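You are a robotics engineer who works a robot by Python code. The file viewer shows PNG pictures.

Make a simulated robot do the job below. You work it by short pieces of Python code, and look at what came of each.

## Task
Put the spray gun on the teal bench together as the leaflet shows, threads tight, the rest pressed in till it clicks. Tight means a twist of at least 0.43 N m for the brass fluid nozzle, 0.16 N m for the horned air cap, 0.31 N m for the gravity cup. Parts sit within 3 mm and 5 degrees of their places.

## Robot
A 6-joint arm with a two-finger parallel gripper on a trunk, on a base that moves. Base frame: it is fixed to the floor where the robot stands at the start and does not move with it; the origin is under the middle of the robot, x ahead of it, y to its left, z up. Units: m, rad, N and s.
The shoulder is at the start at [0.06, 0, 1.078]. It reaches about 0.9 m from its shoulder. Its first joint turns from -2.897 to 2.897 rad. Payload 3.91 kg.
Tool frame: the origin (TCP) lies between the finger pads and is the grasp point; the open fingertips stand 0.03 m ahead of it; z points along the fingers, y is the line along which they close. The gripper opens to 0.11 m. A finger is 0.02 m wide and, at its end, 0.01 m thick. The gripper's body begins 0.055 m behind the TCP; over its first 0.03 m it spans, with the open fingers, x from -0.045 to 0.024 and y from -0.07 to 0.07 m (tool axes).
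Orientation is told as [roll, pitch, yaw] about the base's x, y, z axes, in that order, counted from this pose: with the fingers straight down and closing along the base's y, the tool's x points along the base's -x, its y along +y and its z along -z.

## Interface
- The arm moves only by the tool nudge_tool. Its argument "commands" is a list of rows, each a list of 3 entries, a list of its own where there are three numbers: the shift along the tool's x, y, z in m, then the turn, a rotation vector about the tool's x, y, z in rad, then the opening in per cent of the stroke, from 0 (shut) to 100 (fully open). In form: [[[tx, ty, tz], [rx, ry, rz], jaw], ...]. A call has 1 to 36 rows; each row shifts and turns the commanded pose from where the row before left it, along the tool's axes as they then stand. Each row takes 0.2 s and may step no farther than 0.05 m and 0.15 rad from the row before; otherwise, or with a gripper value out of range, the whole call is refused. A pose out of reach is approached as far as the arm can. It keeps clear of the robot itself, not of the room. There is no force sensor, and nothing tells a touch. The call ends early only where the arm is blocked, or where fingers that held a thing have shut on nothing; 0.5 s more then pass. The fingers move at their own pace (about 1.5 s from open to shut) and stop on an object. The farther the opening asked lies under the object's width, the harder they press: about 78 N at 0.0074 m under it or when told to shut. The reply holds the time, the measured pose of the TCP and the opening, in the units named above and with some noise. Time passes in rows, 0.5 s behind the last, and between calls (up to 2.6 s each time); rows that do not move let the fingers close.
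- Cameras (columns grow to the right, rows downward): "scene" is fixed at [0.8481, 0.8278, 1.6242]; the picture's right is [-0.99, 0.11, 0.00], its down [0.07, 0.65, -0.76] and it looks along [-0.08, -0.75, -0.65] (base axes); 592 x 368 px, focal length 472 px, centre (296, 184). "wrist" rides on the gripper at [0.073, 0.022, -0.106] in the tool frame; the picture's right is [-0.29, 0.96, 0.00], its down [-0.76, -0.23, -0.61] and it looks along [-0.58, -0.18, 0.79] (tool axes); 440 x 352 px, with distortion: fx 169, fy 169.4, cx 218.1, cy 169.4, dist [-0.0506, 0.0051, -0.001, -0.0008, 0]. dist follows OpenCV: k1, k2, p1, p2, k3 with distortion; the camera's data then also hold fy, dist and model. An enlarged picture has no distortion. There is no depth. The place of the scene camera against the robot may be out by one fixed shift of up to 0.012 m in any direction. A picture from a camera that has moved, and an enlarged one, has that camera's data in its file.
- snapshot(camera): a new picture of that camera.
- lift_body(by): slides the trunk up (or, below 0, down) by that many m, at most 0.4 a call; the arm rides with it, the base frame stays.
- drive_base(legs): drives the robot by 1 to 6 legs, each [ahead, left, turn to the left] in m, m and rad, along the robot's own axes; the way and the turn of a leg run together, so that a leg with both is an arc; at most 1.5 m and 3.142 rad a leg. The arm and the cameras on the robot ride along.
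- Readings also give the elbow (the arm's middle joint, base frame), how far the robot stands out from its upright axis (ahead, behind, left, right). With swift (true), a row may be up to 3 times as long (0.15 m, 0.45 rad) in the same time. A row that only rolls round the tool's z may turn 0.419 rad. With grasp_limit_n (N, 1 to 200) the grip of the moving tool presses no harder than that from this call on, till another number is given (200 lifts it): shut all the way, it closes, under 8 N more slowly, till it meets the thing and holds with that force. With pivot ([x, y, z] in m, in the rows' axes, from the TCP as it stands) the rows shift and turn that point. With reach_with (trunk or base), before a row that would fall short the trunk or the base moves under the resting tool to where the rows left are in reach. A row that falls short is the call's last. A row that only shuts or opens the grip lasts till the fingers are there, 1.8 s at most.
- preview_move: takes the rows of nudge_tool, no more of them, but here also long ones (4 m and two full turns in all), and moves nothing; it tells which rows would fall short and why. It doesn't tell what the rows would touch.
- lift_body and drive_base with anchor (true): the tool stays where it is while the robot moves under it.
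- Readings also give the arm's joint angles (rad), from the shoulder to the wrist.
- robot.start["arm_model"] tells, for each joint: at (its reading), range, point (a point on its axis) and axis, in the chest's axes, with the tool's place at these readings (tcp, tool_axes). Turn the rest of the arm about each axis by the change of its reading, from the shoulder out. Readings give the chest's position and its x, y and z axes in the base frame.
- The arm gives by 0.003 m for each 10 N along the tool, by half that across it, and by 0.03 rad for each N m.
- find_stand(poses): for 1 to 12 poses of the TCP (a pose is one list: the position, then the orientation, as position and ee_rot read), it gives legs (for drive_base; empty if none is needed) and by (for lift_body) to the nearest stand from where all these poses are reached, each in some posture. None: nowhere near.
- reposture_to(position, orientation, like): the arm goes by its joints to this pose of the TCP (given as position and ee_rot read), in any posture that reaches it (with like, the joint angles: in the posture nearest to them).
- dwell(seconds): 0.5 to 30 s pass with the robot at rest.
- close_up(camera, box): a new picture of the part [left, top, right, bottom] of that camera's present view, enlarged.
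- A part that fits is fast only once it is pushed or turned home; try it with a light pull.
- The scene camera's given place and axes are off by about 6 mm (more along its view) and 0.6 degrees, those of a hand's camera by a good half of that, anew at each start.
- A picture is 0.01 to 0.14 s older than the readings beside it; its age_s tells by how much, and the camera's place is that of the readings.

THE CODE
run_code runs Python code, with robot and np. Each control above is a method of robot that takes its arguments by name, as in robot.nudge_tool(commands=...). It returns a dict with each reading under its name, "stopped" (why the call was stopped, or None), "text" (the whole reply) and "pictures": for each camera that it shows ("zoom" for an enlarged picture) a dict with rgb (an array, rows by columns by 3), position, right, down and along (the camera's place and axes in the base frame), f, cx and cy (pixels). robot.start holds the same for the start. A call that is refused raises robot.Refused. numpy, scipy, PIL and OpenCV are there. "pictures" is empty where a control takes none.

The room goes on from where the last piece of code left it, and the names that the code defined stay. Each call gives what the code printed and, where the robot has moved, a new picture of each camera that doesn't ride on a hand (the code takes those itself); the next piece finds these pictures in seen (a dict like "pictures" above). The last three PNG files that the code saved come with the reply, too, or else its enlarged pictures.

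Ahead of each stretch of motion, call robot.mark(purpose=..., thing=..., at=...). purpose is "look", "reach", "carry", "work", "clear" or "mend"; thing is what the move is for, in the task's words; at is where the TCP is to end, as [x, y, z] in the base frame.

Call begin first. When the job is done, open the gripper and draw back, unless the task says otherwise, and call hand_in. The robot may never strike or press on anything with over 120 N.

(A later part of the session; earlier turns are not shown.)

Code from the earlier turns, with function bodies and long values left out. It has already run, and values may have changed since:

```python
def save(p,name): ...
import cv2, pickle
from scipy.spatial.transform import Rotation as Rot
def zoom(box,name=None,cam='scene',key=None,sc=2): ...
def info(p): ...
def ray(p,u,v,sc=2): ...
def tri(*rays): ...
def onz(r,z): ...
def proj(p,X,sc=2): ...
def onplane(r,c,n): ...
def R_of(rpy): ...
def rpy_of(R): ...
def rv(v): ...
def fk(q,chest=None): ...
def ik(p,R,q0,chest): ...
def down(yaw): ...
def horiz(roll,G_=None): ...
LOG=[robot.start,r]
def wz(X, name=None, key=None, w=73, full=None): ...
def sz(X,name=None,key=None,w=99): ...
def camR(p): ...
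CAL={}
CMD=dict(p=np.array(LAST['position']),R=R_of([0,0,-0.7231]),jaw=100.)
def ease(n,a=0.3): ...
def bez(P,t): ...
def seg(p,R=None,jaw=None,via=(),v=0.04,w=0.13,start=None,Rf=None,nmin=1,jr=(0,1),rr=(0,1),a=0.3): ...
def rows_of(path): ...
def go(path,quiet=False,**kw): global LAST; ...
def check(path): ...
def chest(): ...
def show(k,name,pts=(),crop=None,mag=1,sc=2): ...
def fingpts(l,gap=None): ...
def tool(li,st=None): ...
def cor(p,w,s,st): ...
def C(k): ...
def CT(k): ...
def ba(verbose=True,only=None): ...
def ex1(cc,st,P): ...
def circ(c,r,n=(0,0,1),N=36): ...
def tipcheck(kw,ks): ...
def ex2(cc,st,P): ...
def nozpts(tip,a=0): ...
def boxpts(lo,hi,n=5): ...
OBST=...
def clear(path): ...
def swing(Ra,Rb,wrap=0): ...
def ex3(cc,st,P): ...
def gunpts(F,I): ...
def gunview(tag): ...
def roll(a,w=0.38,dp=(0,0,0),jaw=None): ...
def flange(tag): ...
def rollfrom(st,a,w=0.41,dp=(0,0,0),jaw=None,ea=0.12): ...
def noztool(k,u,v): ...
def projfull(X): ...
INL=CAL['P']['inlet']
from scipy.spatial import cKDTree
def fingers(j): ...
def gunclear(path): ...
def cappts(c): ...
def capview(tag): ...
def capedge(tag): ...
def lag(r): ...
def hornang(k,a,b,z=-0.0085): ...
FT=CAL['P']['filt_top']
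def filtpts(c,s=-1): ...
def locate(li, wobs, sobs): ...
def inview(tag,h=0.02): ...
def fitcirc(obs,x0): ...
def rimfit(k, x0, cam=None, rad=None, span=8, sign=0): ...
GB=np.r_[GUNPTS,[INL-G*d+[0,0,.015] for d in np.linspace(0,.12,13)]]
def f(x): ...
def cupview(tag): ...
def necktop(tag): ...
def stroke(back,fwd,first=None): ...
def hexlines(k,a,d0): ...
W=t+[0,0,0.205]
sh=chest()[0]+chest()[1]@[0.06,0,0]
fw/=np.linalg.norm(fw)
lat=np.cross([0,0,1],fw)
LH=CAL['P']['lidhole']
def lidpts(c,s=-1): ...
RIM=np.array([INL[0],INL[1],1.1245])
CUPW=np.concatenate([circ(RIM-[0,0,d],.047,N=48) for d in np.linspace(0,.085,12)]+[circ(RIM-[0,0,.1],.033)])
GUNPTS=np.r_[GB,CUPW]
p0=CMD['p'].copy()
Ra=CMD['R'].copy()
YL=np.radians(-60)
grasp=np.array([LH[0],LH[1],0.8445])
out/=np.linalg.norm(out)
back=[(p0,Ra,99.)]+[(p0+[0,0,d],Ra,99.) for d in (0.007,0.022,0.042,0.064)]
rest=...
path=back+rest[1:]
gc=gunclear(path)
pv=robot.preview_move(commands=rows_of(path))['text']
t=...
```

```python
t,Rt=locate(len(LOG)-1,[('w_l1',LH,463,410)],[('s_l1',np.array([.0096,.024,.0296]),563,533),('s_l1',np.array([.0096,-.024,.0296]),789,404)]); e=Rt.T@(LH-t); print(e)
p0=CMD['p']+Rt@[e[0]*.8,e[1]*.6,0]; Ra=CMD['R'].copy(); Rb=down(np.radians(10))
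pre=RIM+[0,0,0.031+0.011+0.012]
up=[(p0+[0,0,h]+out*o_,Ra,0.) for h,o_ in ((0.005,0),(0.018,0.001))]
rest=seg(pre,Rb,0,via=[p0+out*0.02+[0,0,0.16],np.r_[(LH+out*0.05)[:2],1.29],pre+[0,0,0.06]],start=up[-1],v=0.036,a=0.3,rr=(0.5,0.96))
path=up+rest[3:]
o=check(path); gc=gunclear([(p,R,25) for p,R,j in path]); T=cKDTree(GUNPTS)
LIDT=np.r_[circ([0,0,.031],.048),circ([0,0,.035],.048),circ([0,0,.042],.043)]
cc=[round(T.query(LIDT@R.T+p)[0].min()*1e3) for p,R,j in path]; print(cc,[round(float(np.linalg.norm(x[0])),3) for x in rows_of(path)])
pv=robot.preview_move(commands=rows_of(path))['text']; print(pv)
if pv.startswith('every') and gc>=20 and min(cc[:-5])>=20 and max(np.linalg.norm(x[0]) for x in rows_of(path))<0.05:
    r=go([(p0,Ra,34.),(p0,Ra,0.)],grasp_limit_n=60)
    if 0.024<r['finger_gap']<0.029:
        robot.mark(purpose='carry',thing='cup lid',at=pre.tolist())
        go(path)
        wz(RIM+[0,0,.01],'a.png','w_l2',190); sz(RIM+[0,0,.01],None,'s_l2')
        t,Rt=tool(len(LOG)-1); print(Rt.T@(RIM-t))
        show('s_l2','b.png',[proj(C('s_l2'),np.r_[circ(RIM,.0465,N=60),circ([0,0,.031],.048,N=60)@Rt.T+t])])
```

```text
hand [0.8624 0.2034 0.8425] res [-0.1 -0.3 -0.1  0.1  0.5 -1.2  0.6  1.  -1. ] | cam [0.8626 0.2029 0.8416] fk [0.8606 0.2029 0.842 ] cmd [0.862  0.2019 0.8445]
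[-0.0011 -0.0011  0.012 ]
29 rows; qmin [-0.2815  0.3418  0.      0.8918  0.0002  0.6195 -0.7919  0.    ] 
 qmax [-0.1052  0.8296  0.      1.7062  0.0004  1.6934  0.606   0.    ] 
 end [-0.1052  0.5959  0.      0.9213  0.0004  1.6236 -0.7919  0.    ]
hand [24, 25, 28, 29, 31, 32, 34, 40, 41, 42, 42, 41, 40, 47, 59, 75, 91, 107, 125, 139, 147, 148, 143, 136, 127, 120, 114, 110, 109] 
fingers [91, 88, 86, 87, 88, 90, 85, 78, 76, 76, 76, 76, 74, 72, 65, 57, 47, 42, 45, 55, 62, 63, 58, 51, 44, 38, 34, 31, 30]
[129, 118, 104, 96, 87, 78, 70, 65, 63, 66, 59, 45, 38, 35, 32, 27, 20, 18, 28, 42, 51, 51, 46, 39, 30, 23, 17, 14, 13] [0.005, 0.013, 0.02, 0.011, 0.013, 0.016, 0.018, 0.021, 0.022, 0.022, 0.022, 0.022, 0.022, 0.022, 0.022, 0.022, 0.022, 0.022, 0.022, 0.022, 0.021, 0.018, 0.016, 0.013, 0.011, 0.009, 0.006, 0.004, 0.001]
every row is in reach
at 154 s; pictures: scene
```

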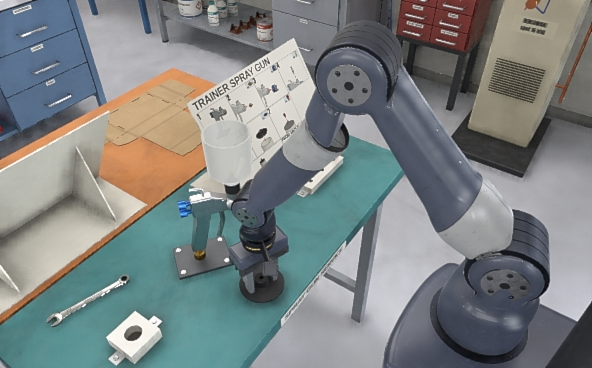

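```python
Rb=down(np.radians(-15))
rest=seg(pre,Rb,0,via=[p0+out*0.025+[0,0,0.18],np.r_[(LH+out*0.075)[:2],1.29],pre+[0,0,0.06]],start=up[-1],v=0.034,a=0.28,rr=(0.5,0.97))
path=up+rest[2:]
o=check(path); gc=gunclear([(p,R,25) for p,R,j in path])
cc=[round(T.query(LIDT@R.T+p)[0].min()*1e3) for p,R,j in path]; print(cc,[round(float(np.linalg.norm(x[0])),3) for x in rows_of(path)])
pv=robot.preview_move(commands=rows_of(path))['text']; print(pv)
if pv.startswith('every') and gc>=20 and min(cc[:-4])>=20:
    r=go([(p0,Ra,34.),(p0,Ra,0.)],grasp_limit_n=60)
    if 0.024<r['finger_gap']<0.029:
        robot.mark(purpose='carry',thing='cup lid',at=pre.tolist())
        go(path)
        wz(RIM+[0,0,.01],'a.png','w_l2',190); sz(RIM+[0,0,.01],None,'s_l2')
        t,Rt=tool(len(LOG)-1); print(Rt.T@(RIM-t))
        show('s_l2','b.png',[proj(C('s_l2'),np.r_[circ(RIM,.0465,N=60),circ([0,0,.030],.048,N=60)@Rt.T+t])])
```

```text
20 rows; qmin [-0.2938  0.3175  0.      0.8971  0.0002  0.6195 -0.3555  0.    ] 
 qmax [-0.1053  0.8296  0.      1.7094  0.0004  1.6907  0.6183  0.    ] 
 end [-0.1053  0.5959  0.      0.9213  0.0004  1.6236 -0.3555  0.    ]
hand [24, 25, 29, 32, 36, 44, 47, 49, 49, 58, 77, 102, 124, 142, 150, 144, 132, 120, 112, 109] 
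fingers [91, 88, 87, 90, 90, 81, 82, 84, 84, 82, 74, 62, 56, 60, 65, 59, 48, 38, 32, 30]
[129, 118, 99, 87, 74, 67, 71, 60, 47, 45, 40, 30, 31, 45, 53, 47, 35, 23, 15, 13] [0.005, 0.013, 0.026, 0.021, 0.026, 0.032, 0.033, 0.033, 0.033, 0.033, 0.033, 0.033, 0.033, 0.033, 0.032, 0.026, 0.02, 0.015, 0.009, 0.003]
every row is in reach
t 155.7 stop None pos [0.8619, 0.2016, 0.842] err_tool mm [0.7 0.4 2.5] rot mrad [ 3.  -2.  -5.2] gap 0.0263 q [-0.264, 0.845, 0.0, 1.695, -0.005, 0.599, 0.59] trunk [-0.518, 0.072]
t 160.1 stop None pos [0.9105, 0.091, 1.1769] err_tool mm [-1.5  2.7  1.6] rot mrad [3.  2.  1.2] gap 0.0263 q [-0.11, 0.595, 0.0, 0.927, -0.002, 1.62, -0.351] trunk [-0.518, 0.072]
[ 0.0013 -0.0025  0.0524]
at 160 s; pictures: scene, a.png, b.png
```

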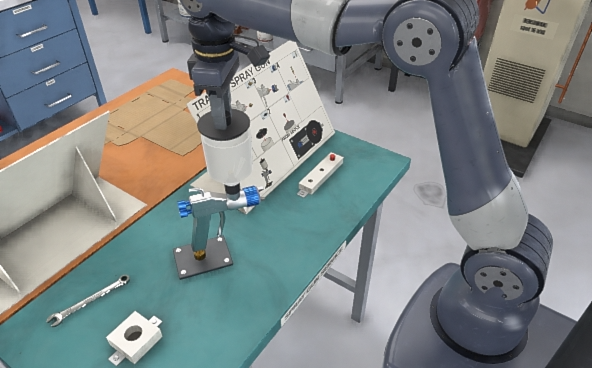

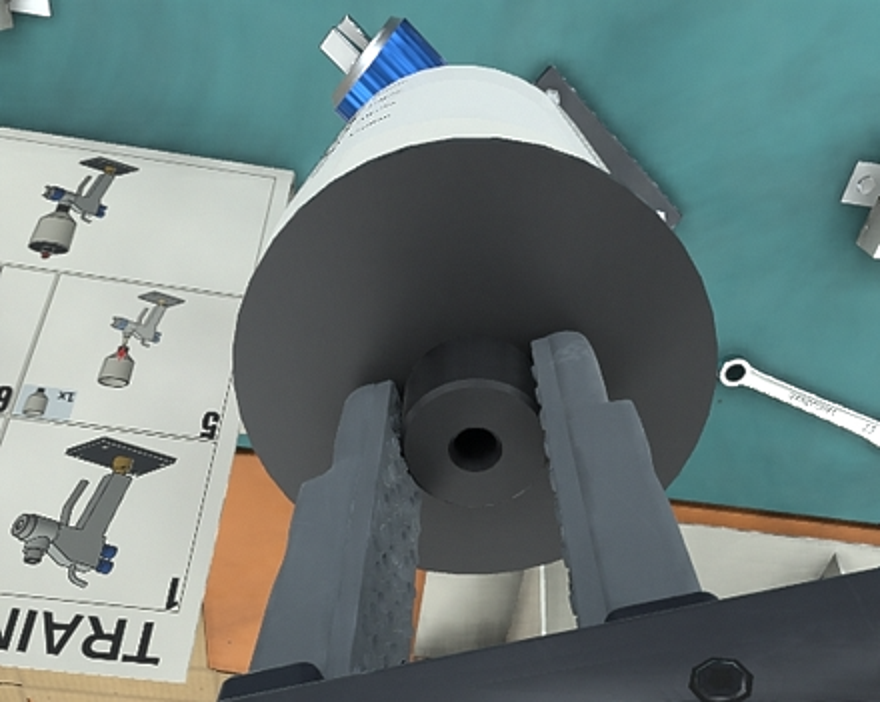

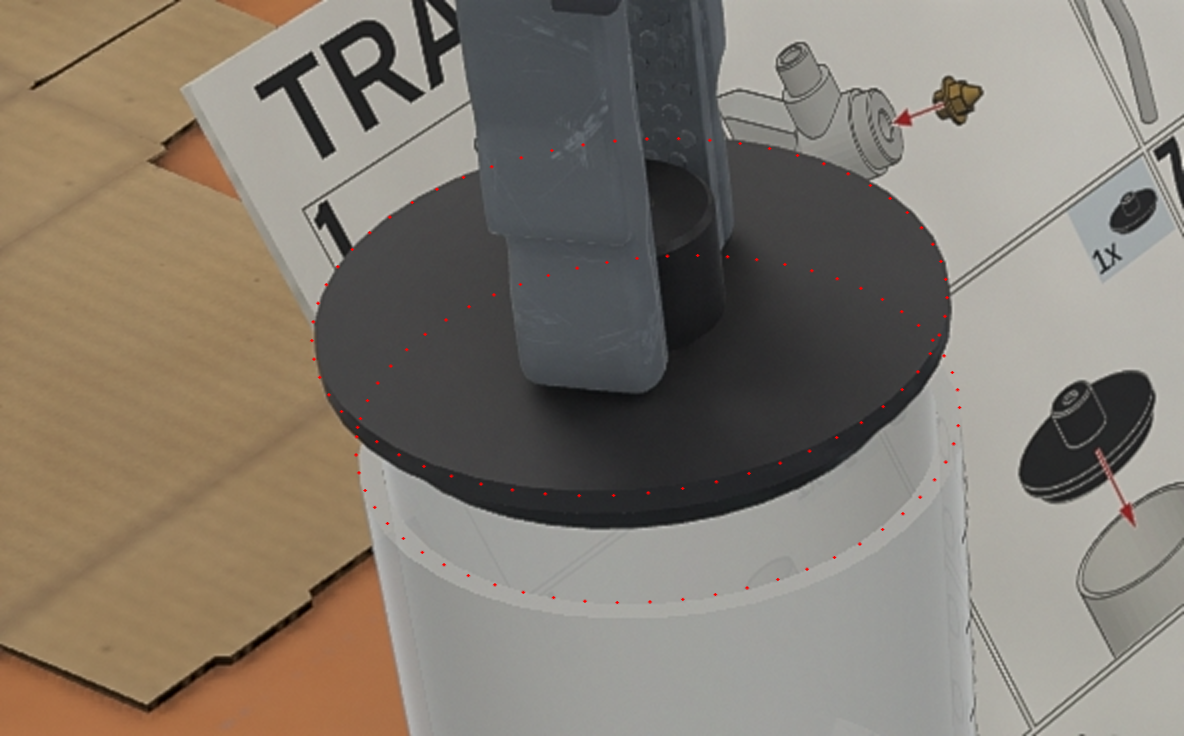

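```python
RIM[2]=1.122
def axis_from_flanks(k,L,R_):
    cam=C(k); o=cam['position']; angs=[np.mean([np.arctan2(*ray(cam,u,v)[1][1::-1]) for u,v in S]) for S in (L,R_)]
    a=np.mean(angs); d=0.0465/np.sin(abs(angs[1]-angs[0])/2); return o[:2]+d*np.array([np.cos(a),np.sin(a)])
ax=axis_from_flanks('w_l2',[(300,180),(345,124)],[(560,112),(600,162)]); print(ax-INL[:2])
h=onz(ray(CT('w_l2'),475,449),0.012); print(h)
lidc=t+Rt@[h[0],h[1],0.04]; print(lidc[:2]-INL[:2],lidc[:2]-ax)
show('w_l2','a.png',[proj(C('w_l2'),np.r_[circ(RIM,.0465,N=60),circ(RIM-[0,0,.04],.0465,N=60),circ(RIM-[0,0,.08],.0465,N=60)])],crop=[220,0,740,330],mag=2)
```

```text
[ 0.0016 -0.0029]
[0.0006 0.     0.012 ]
[0.0014 0.0022] [-0.0002  0.0052]
at 160 s; pictures: a.png
```

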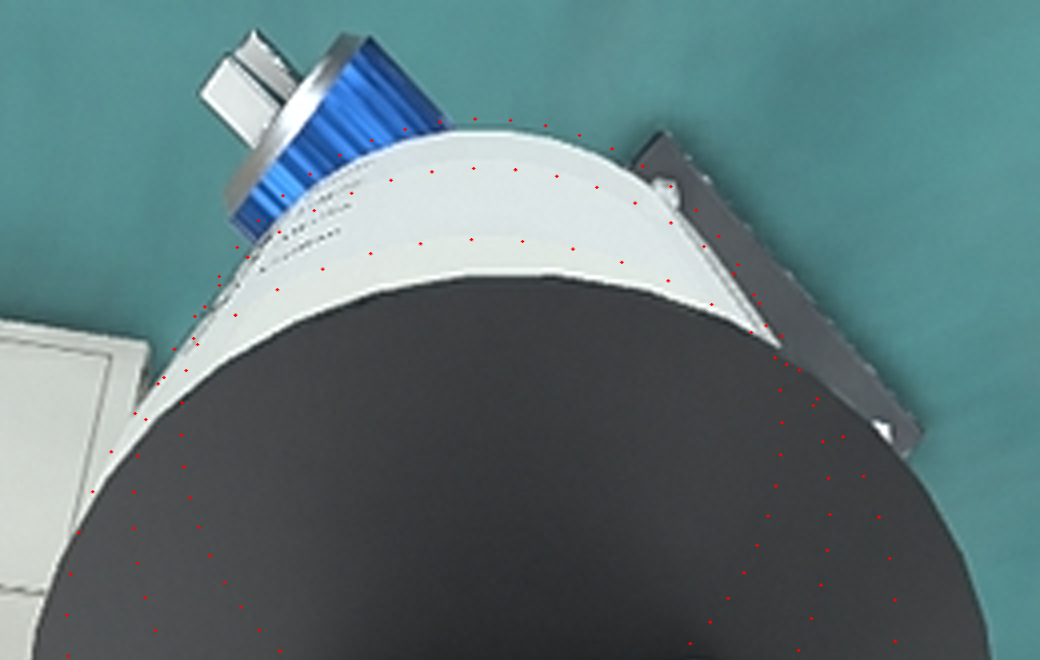

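```python
tgt=CMD['p']+[-0.0010,-0.0014,-0.012]
robot.mark(purpose='carry',thing='cup lid',at=tgt.tolist())
go(seg(tgt,v=0.004))
def lidview(tag):
    wz(RIM+[0,0,.0],None,'w_'+tag,190); sz(RIM+[0,0,.005],None,'s_'+tag)
    t,Rt=tool(len(LOG)-1); print('TCP from rim',np.round((t-RIM)*1e3,1))
    show('s_'+tag,'b.png',[proj(C('s_'+tag),np.r_[circ(RIM,.048,N=60),circ([RIM[0],RIM[1],t[2]-.030],.048,N=60)])],crop=[300,120,1020,640],mag=2)
    show('w_'+tag,'a.png',[proj(C('w_'+tag),np.r_[circ(RIM,.0465,N=60),circ(RIM-[0,0,.035],.0465,N=60),circ(RIM-[0,0,.07],.0465,N=60)])],crop=[200,0,760,400],mag=2)
lidview('l3')
```

```text
t 161.3 stop None pos [0.9079, 0.0907, 1.1649] err_tool mm [0.4 3.3 1.6] rot mrad [3.  2.  1.2] gap 0.0263 q [-0.106, 0.592, 0.0, 0.967, -0.002, 1.581, -0.354] trunk [-0.518, 0.072]
TCP from rim [-0.5  1.9 42.9]
at 161 s; pictures: scene, b.png, a.png
```

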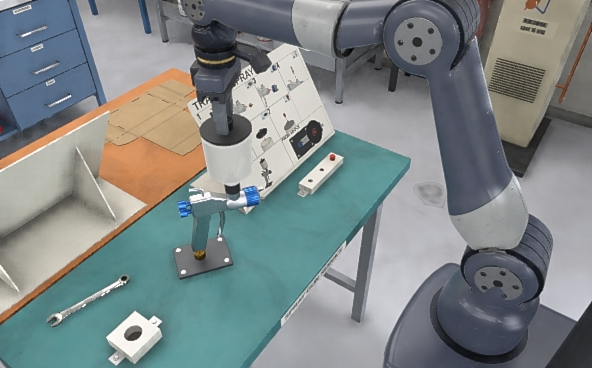

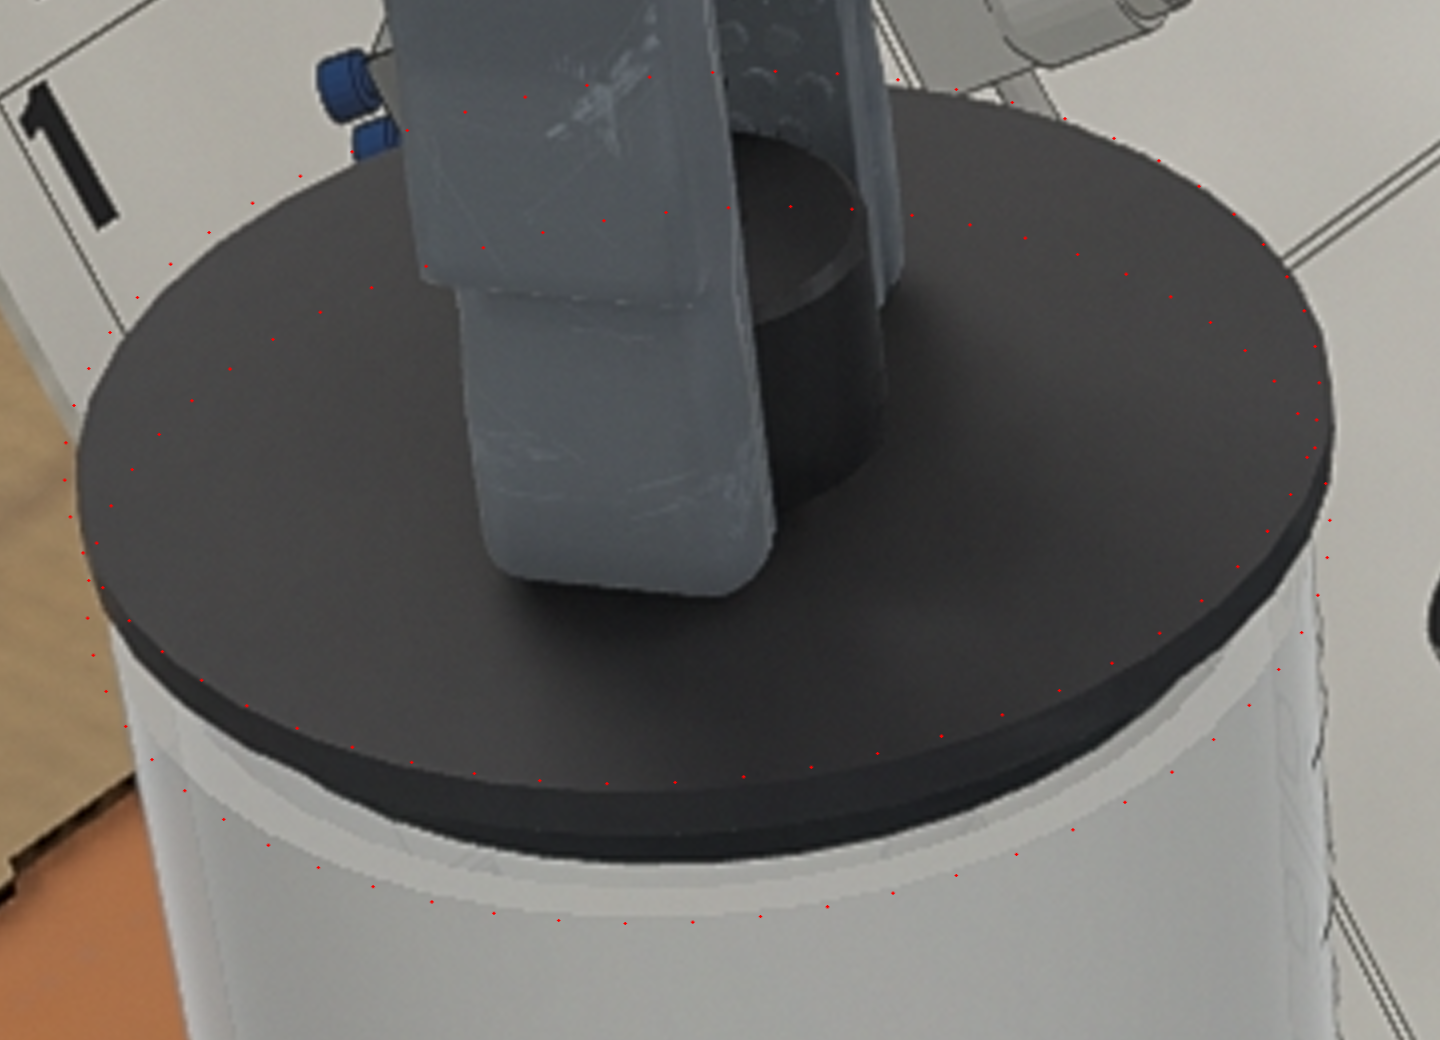

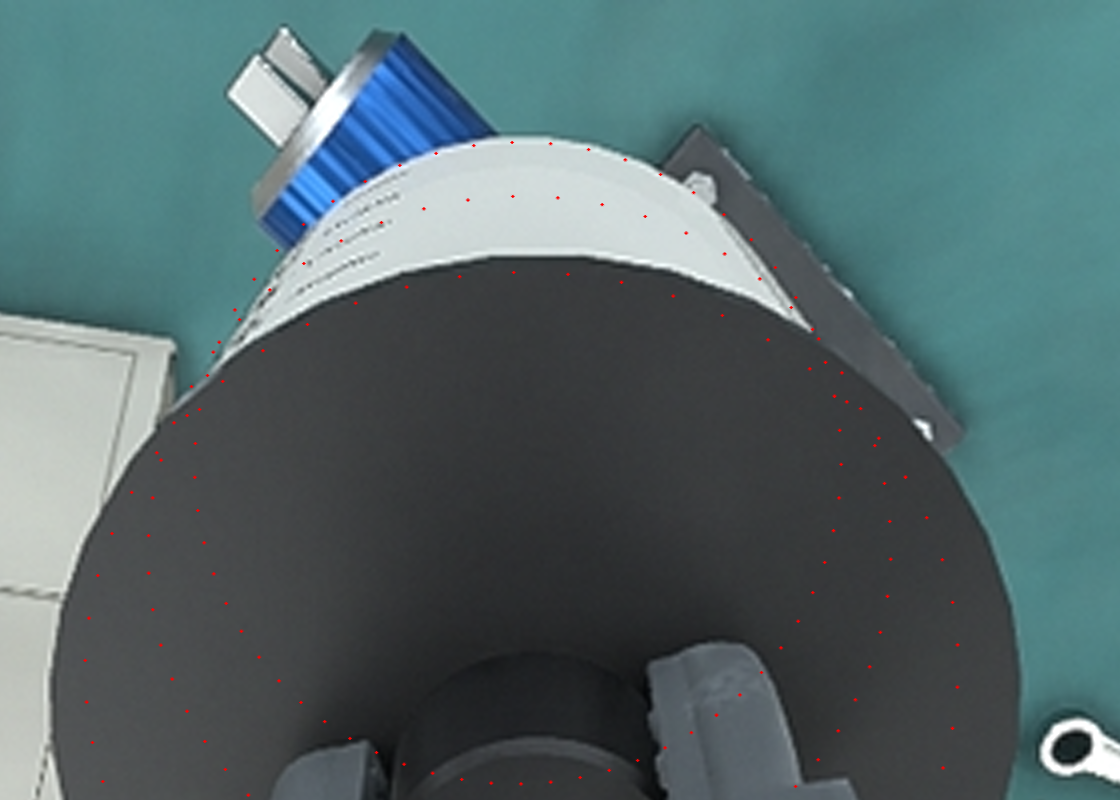

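```python
p0=CMD['p']; Rr=CMD['R']; d=[0.0008,-0.0009]
path=[(p0+[d[0]*k,d[1]*k,-h],Rr,0.) for k,h in [(0.8,0.0007),(1,0.0025),(1,0.0055),(1,0.009),(1,0.0125),(1,0.016),(1,0.018)]]
robot.mark(purpose='work',thing='cup lid',at=path[-1][0].tolist())
go(path); lidview('l4')
```

```text
t 162.8 stop None pos [0.9082, 0.0892, 1.1566] err_tool mm [ 0.7  2.6 -8.1] rot mrad [ 2.  -5.   0.2] gap 0.0263 q [-0.105, 0.6, 0.0, 0.986, 0.0, 1.552, -0.356] trunk [-0.518, 0.072]
TCP from rim [-0.2  0.4 34.6]
at 163 s; pictures: scene, b.png, a.png
```

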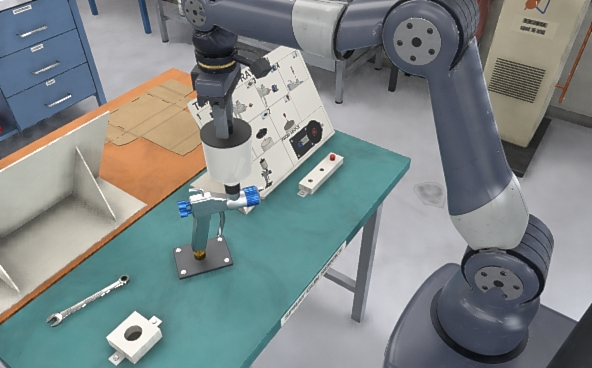

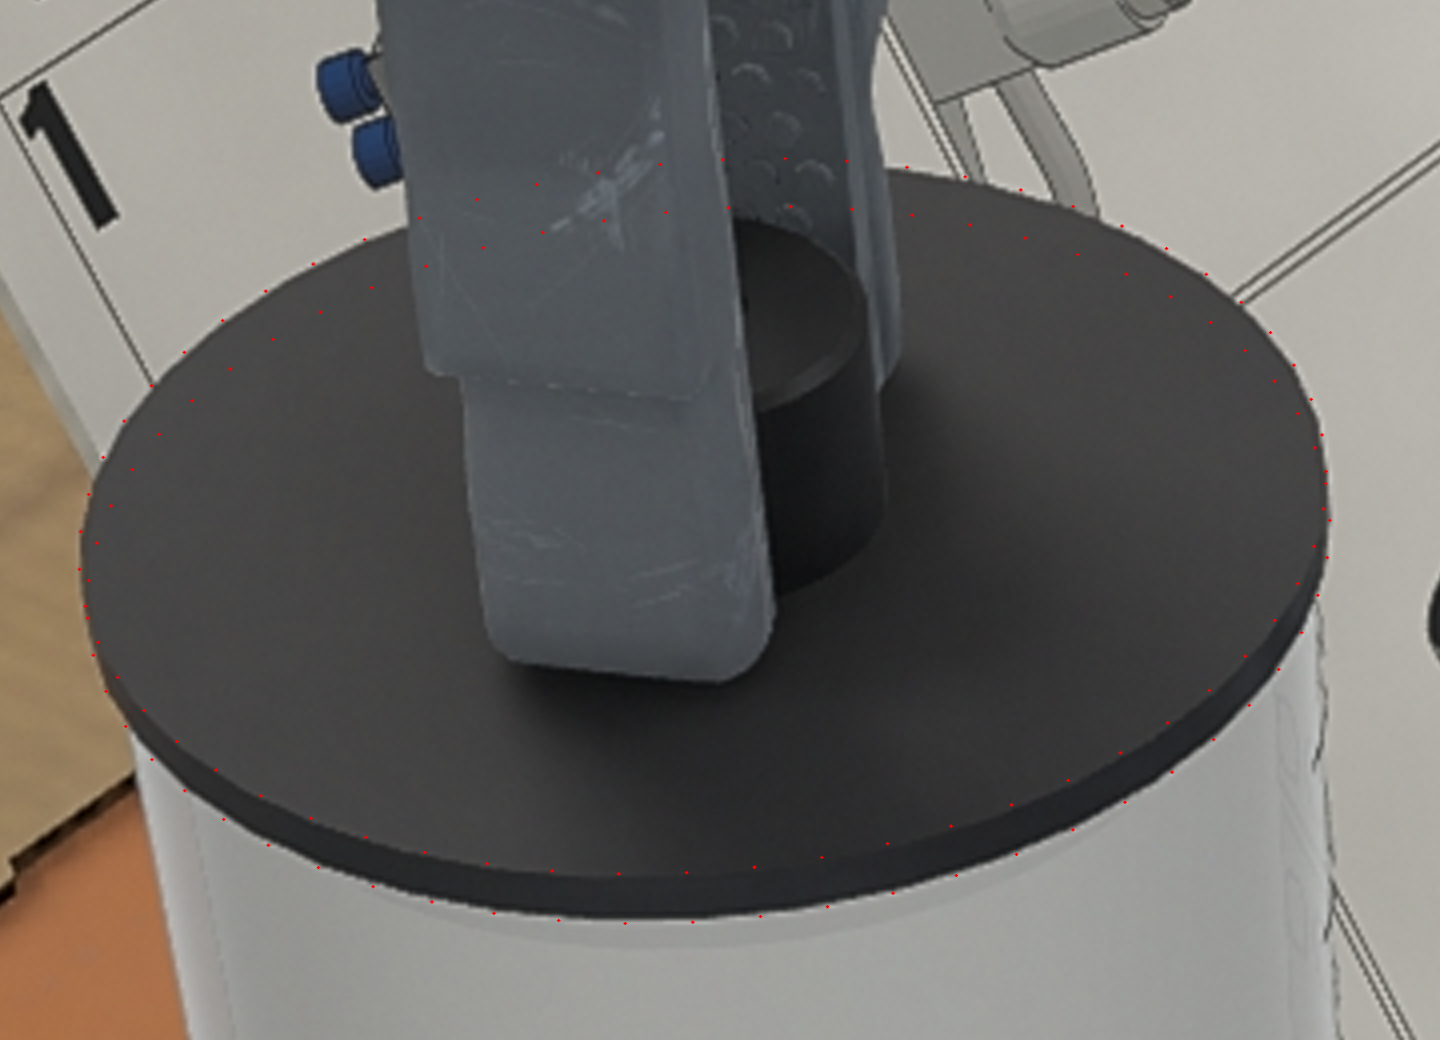

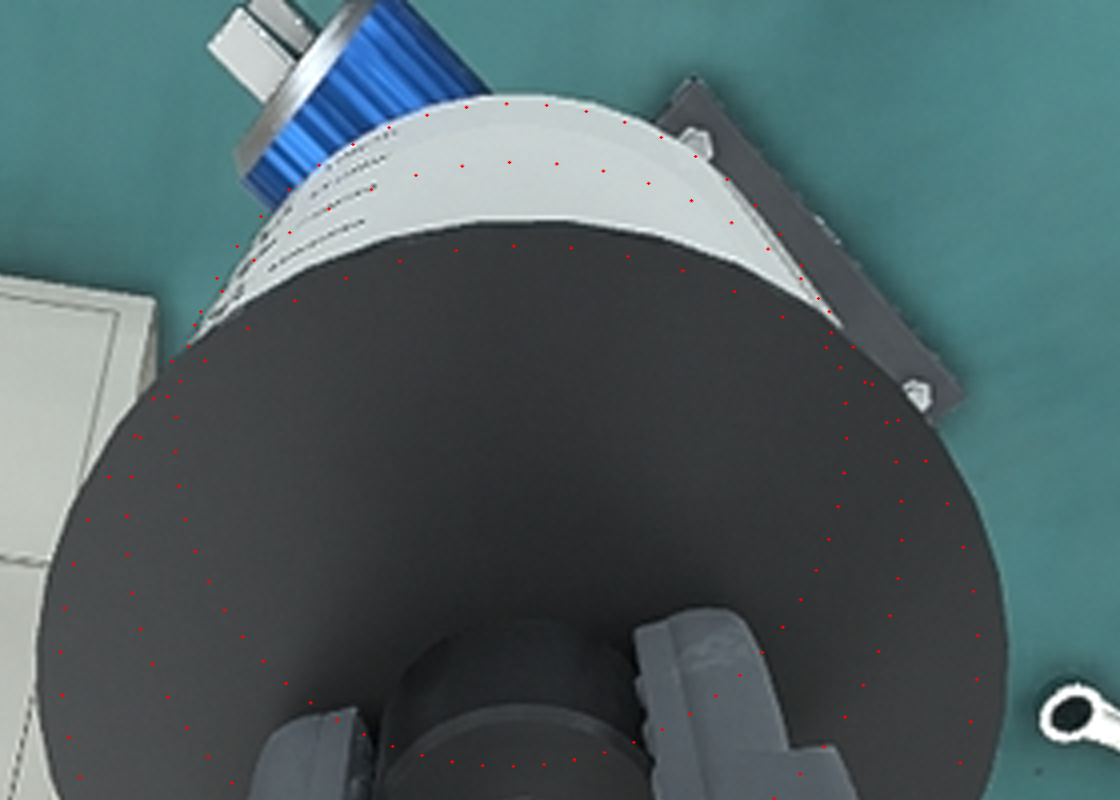

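```python
tgt=CMD['p']-[0,0,0.006]
robot.mark(purpose='work',thing='cup lid',at=tgt.tolist())
go(seg(tgt,v=0.003)); lidview('l5')
def lidedge(tag):
    cam=C('s_'+tag); im=cam['rgb'].astype(np.float32).mean(2); hs=np.arange(-0.004,0.008,0.00002); out=[]
    d0=cam['position']-INL
    for c in (-50,0,50):
        a=np.arctan2(d0[1],d0[0])+np.radians(np.linspace(c-15,c+15,40)); sc=[]
        for h in hs:
            uv=(proj(cam,RIM+np.c_[.048*np.cos(a),.048*np.sin(a),h+0*a],1)-.5).astype(np.float32); sc.append(cv2.remap(im,uv[None,:,0],uv[None,:,1],cv2.INTER_LINEAR).mean())
        sc=np.array(sc); out.append(round(float(hs[np.argmax(sc<(sc[0]+sc.min())/2)])*1e3,2))
    return out
print(lidedge('l4'),lidedge('l5'))
```

```text
t 163.6 stop None pos [0.9081, 0.0893, 1.1565] err_tool mm [  0.8   2.7 -14. ] rot mrad [ 2.  -7.   1.2] gap 0.0263 q [-0.105, 0.602, 0.0, 0.984, 0.0, 1.55, -0.354] trunk [-0.518, 0.072]
TCP from rim [-0.3  0.5 34.5]
[0.5, 0.3, 0.3] [-0.06, -0.26, -0.28]
at 164 s; pictures: scene, b.png, a.png
```

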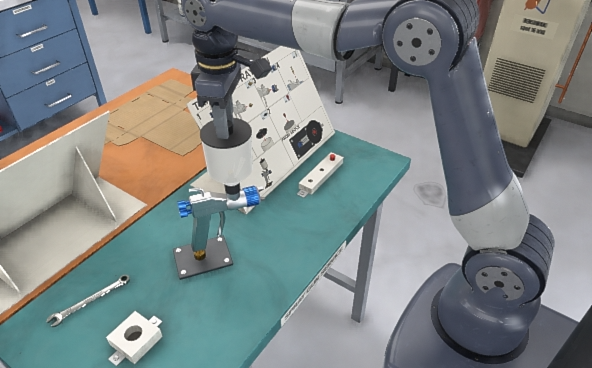

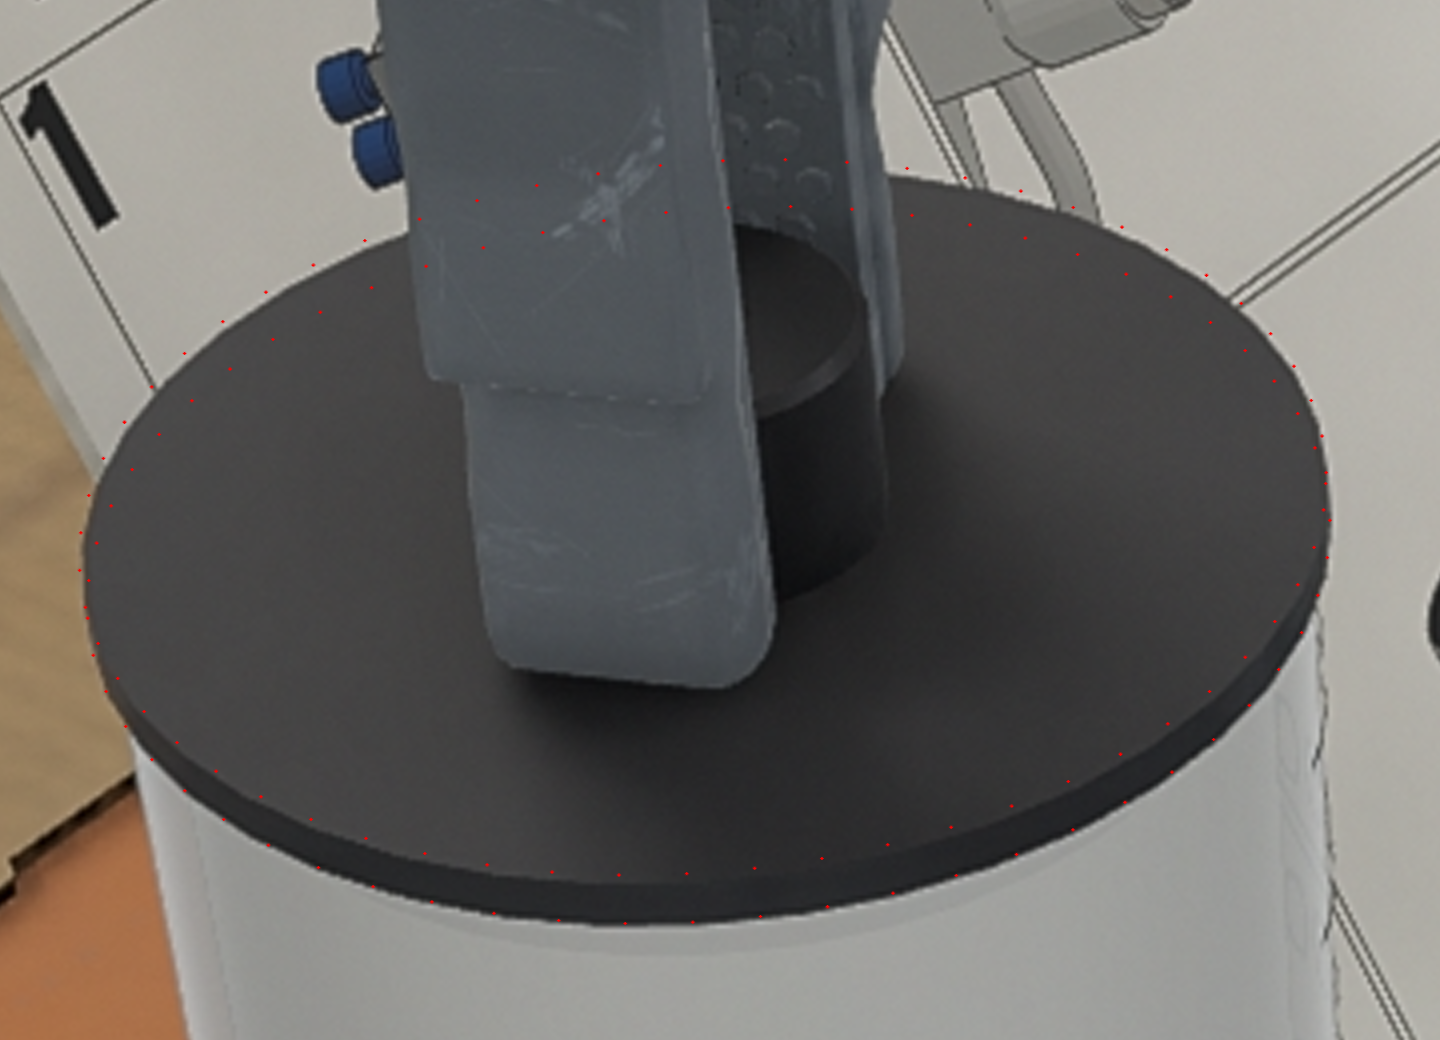

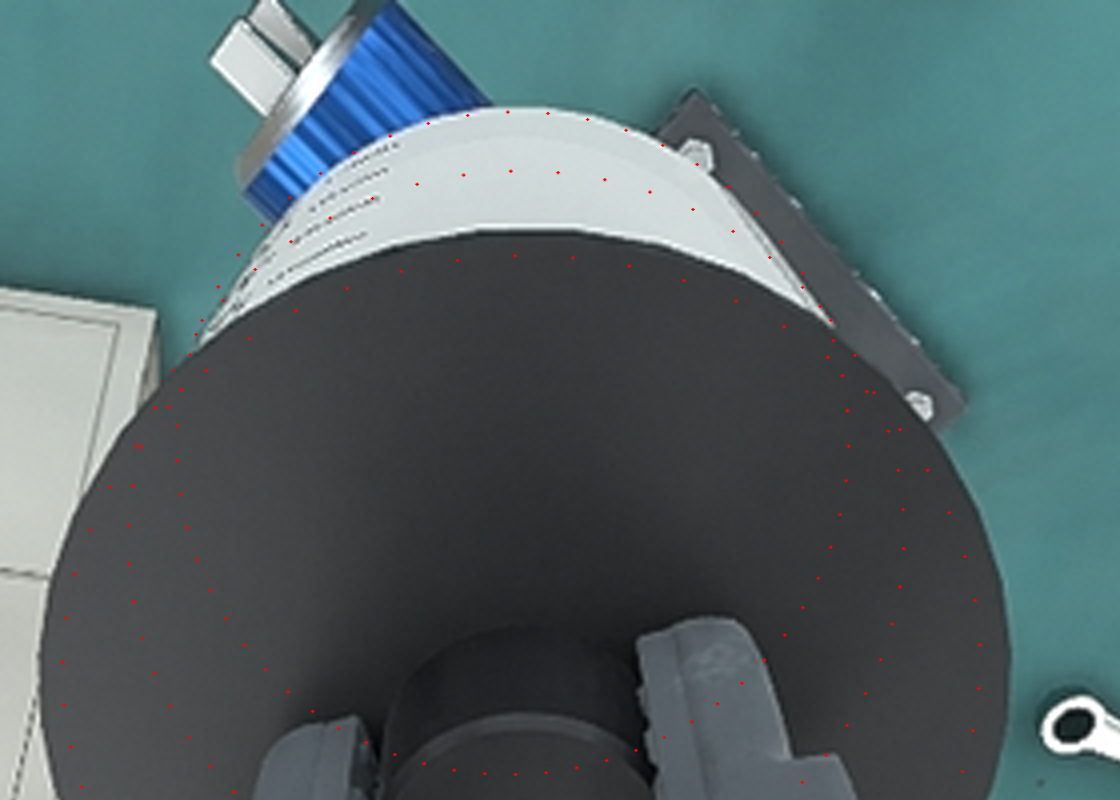

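```python
tgt=CMD['p'].copy(); tgt[2]=1.1565+0.0045
robot.mark(purpose='work',thing='cup lid',at=tgt.tolist())
go(seg(tgt,v=0.007)); lidview('l6'); print(lidedge('l6'))
ims=[]
for k,c in [('s_gun',INL),('s_u3',INL),('s_f5',INL),('s_block',FT-[0,0,.033])]:
    u,v=proj(C(k),c).astype(int); pts=np.r_[circ(c,.0085,N=30),circ(c+[0,0,.003],.0085,N=30)] if k!='s_gun' else np.r_[circ(c,.0068),circ(c,.0093)]
    show(k,'a.png',[proj(C(k),pts)],crop=[u-70,v-55,u+70,v+55],mag=5); ims.append(cv2.imread('a.png'))
cv2.imwrite('a.png',np.vstack([np.hstack(ims[:2]),np.hstack(ims[2:])]))
```

```text
t 164.6 stop None pos [0.9084, 0.0891, 1.1566] err_tool mm [0.5 2.5 4.4] rot mrad [ 2.  -1.   4.2] gap 0.0263 q [-0.105, 0.6, 0.0, 0.983, 0.0, 1.559, -0.353] trunk [-0.518, 0.072]
TCP from rim [-0.   0.3 34.6]
[0.0, -0.04, 0.02]
at 165 s; pictures: scene, b.png, a.png
```

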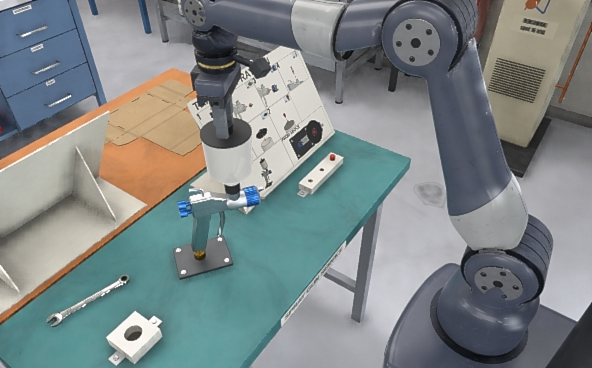

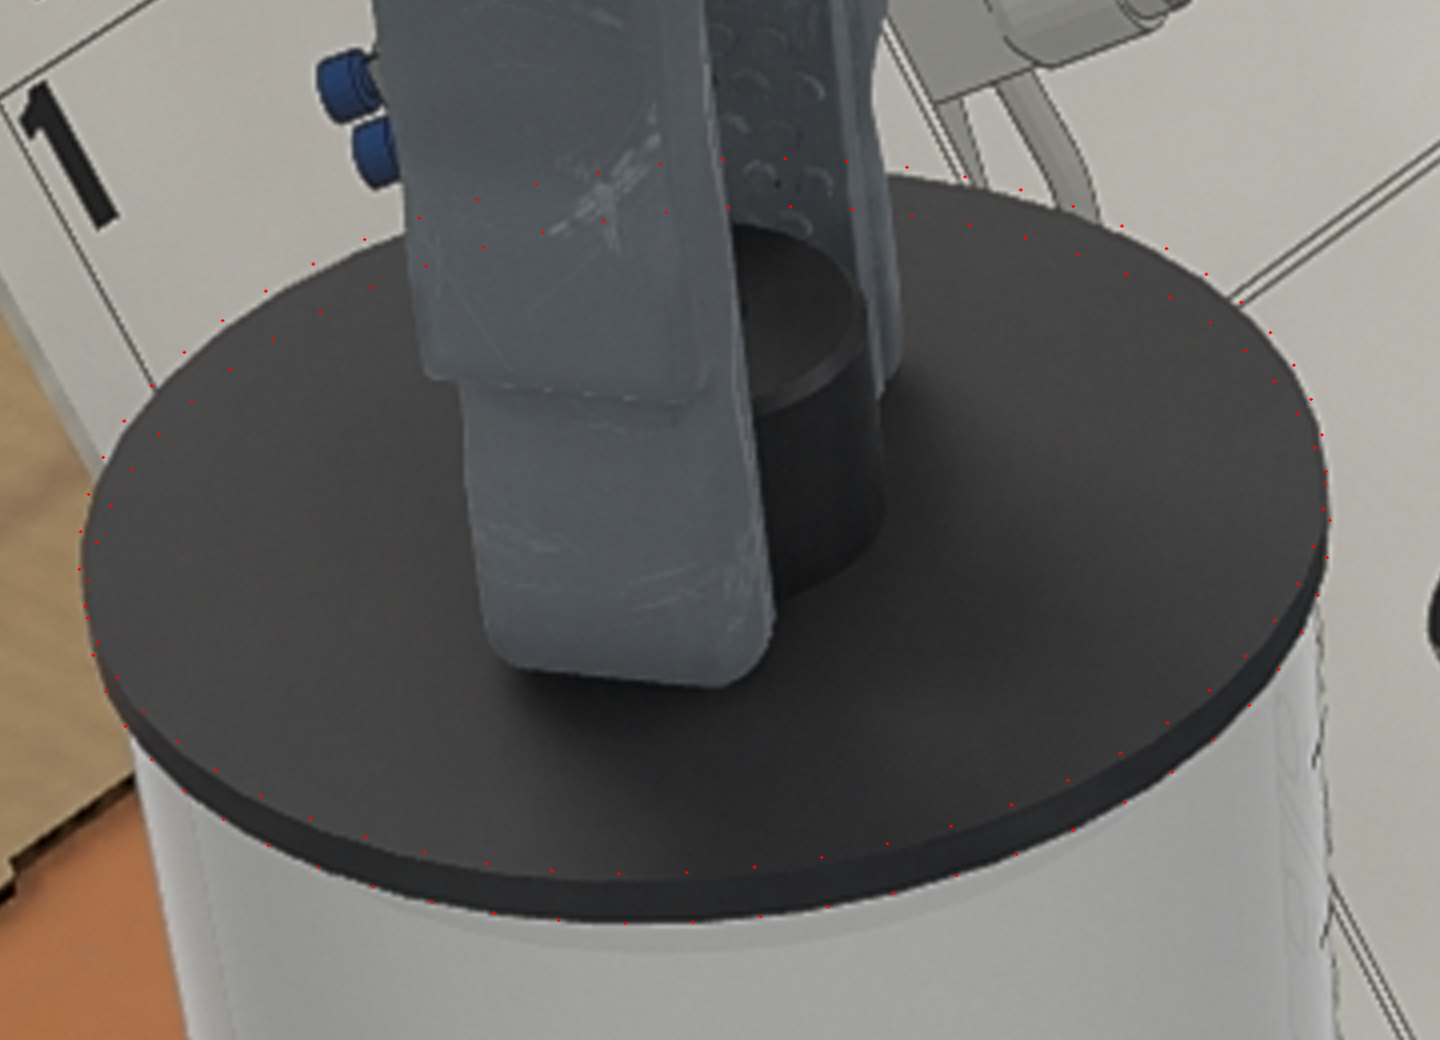

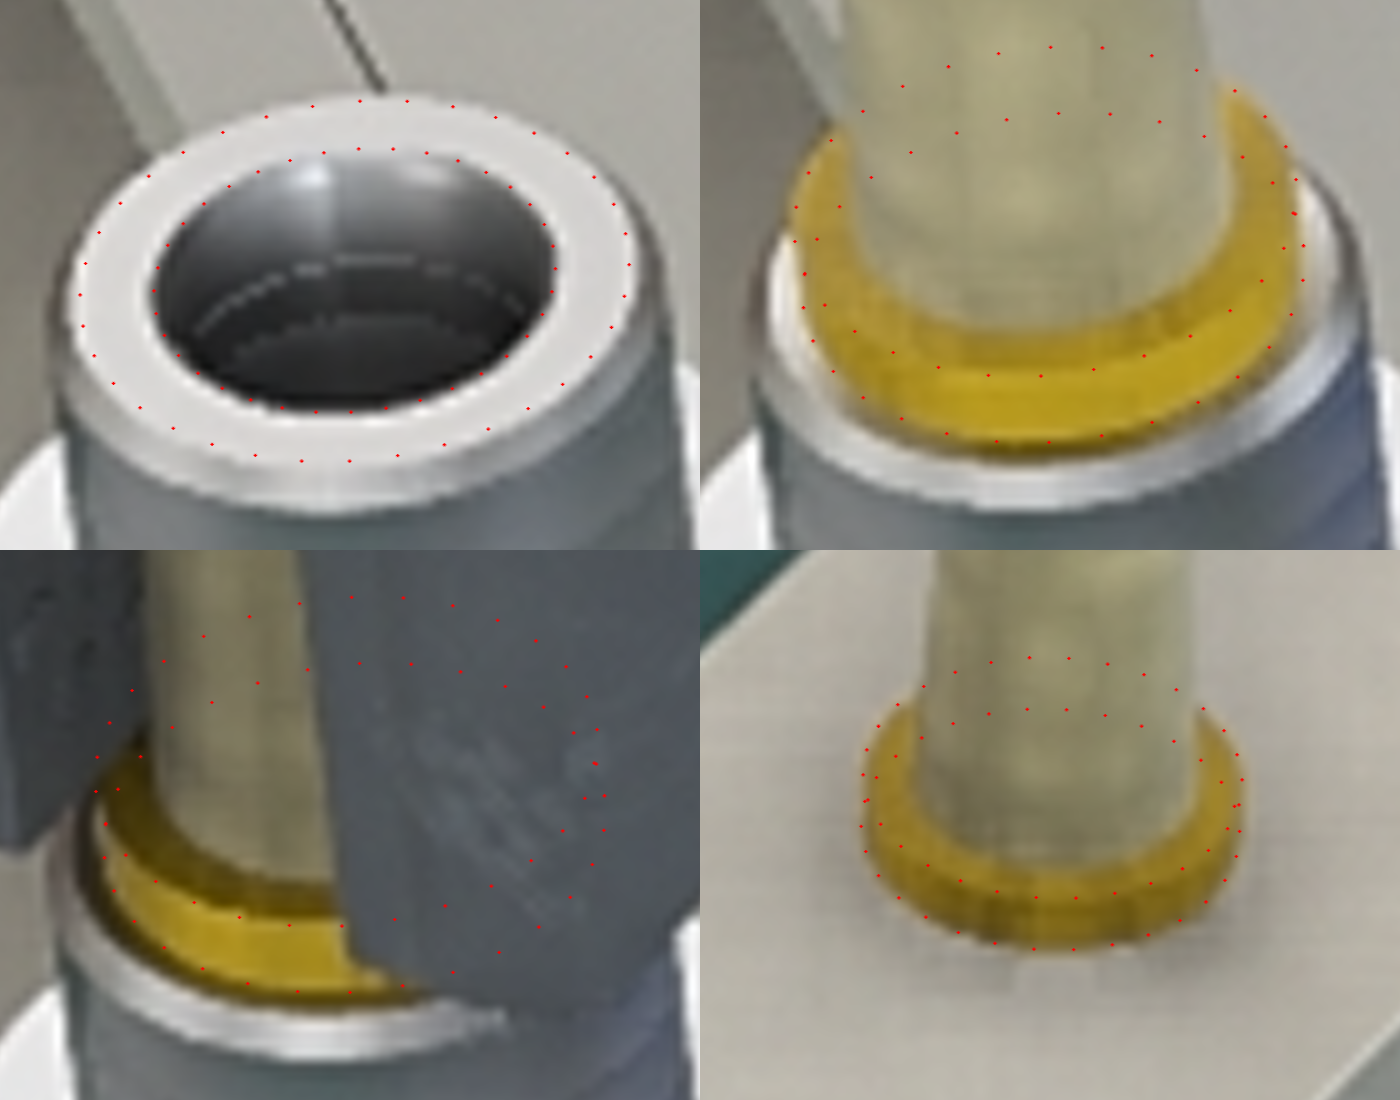

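```python
def arcprof(cam,c,r,hs,a0,a1,mode='h',up=1):
    im=cam['rgb'].astype(np.float32); d0=cam['position']-c; a=np.arctan2(d0[1],d0[0])+np.radians(np.linspace(a0,a1,60)); out=[]
    for h in hs:
        rr,hh=(r,h) if mode=='h' else (h,0)
        uv=(proj(cam,c+np.c_[rr*np.cos(a),rr*np.sin(a),up*hh+0*a],1)-.5).astype(np.float32); out.append(cv2.remap(im,uv[None,:,0],uv[None,:,1],cv2.INTER_CUBIC)[0].mean(0))
    return np.array(out)
from scipy.signal import find_peaks
from scipy.ndimage import gaussian_filter1d
def edges(pr,hs):
    g=np.linalg.norm(gaussian_filter1d(pr,4,axis=0,order=1),axis=1); pk,_=find_peaks(g,height=0.35,prominence=0.2); return [(round(float(hs[i]*1e3),2),round(float(g[i]),1)) for i in pk]
rs=np.arange(.005,.0115,.00002); hs=np.arange(-.002,.006,.00002)
print('inlet, empty: radii of edges front/right/back/left')
for a in (0,90,180,270): print(a,edges(arcprof(C('s_gun'),INL,0,rs,a-15,a+15,'r'),rs))
print('flange radius')
for k,c in [('s_u3',INL),('s_block',FT-[0,0,.033])]:
    for a in (90,270): print(k,a,edges(arcprof(C(k),c+[0,0,.0017],0,rs,a-6,a+6,'r'),rs))
    print(k,'front heights',edges(arcprof(C(k),c,.0085,hs,-25,25),hs))
    rr=np.arange(.003,.0075,.00002)
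    for a in (0,90,180,270): print(k,'top',a,edges(arcprof(C(k),c+[0,0,.033],0,rr,a-12,a+12,'r'),rr))
for k in('s_f5','s_f6','s_f7','s_u3'): print(k,edges(arcprof(C(k),INL,.0085,hs,-35,-5),hs),edges(arcprof(C(k),INL+[0,0,.030],.0056,hs,-50,-10),hs))
hs2=np.arange(-.003,.006,.00002)
for k in ('s_l2','s_l3'): print(k,'rim',edges(arcprof(C(k),RIM,.0465,hs2,-15,15)*4,hs2))
rs2=np.arange(.044,.050,.00002)
for a in(88,272): print('cup r',edges(arcprof(C('s_l2'),RIM-[0,0,.002],0,rs2,a-3,a+3,'r')*4,rs2),'lid r',edges(arcprof(C('s_l6'),RIM+[0,0,.002],0,rs2,a-3,a+3,'r'),rs2))
```

```text
inlet, empty: radii of edges front/right/back/left
0 [(5.86, 1.2), (6.92, 9.3), (7.66, 1.3), (9.72, 1.8), (10.98, 0.7), (11.38, 0.9)]
90 [(6.84, 10.8), (7.52, 0.8), (9.1, 1.2), (9.6, 8.8), (10.36, 3.8)]
180 [(5.18, 1.5), (6.7, 1.1), (9.56, 3.0), (10.62, 0.4)]
270 [(5.3, 0.4), (6.94, 11.3), (7.54, 1.5), (9.12, 1.5), (9.68, 9.9), (10.36, 2.2)]
flange radius
s_u3 90 [(6.2, 2.9), (8.5, 6.6), (9.36, 6.2), (9.92, 4.1)]
s_u3 270 [(6.3, 1.3), (8.58, 6.5), (9.48, 9.8), (10.22, 1.9)]
s_u3 front heights [(-1.8, 0.6), (-1.06, 5.3), (0.06, 3.7), (0.64, 0.8), (2.36, 0.4), (3.18, 1.4), (5.12, 1.5)]
s_u3 top 0 [(5.12, 0.5)]
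s_u3 top 90 [(5.44, 2.8)]
s_u3 top 180 [(4.82, 1.5), (5.62, 5.7)]
s_u3 top 270 [(5.26, 1.6), (5.64, 2.8), (6.28, 2.5), (6.84, 0.4)]
s_block 90 [(5.18, 0.6), (6.46, 2.0), (8.58, 2.7)]
s_block 270 [(6.36, 0.9), (8.44, 2.7), (10.36, 0.4)]
s_block front heights [(-0.1, 3.0), (2.78, 1.1), (4.52, 0.8)]
s_block top 0 [(5.78, 1.5)]
s_block top 90 [(5.5, 1.9)]
s_block top 180 [(5.6, 3.7)]
s_block top 270 [(4.86, 1.8), (5.52, 5.4)]
s_f5 [(-1.8, 0.8), (-1.08, 6.8), (0.06, 3.9), (0.66, 0.7), (2.62, 0.7), (3.22, 4.1), (5.16, 2.4)] [(0.22, 1.1), (3.3, 2.4)]
s_f6 [(-1.8, 0.8), (-1.08, 6.8), (0.06, 3.8), (2.58, 0.7), (3.24, 4.2), (5.16, 2.4)] [(0.48, 1.0), (3.36, 3.0)]
s_f7 [(-1.8, 0.8), (-1.08, 6.8), (0.06, 3.9), (2.56, 0.7), (3.24, 4.2), (5.16, 2.4)] [(0.5, 1.1), (3.36, 3.1)]
s_u3 [(-1.82, 0.8), (-1.1, 5.9), (0.04, 3.4), (0.64, 0.9), (2.34, 0.5), (3.2, 1.3), (5.18, 1.4)] [(0.24, 1.5), (3.34, 0.5)]
s_l2 rim [(-0.48, 3.3), (0.04, 0.5), (2.14, 3.2), (2.66, 0.4)]
s_l3 rim [(-1.04, 0.5), (-0.54, 3.5), (-0.02, 0.5), (1.6, 0.4), (2.1, 3.4), (2.62, 0.4), (3.54, 3.6), (4.22, 31.9), (5.1, 2.0)]
cup r [(44.32, 0.8), (45.22, 0.6), (46.28, 2.2), (46.66, 3.0)] lid r [(47.4, 0.8), (48.06, 9.9), (48.56, 1.1)]
cup r [(46.48, 15.2), (47.7, 0.4), (49.42, 0.5)] lid r [(48.02, 5.2)]
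at 165 s; pictures: none, as the robot has not moved
```

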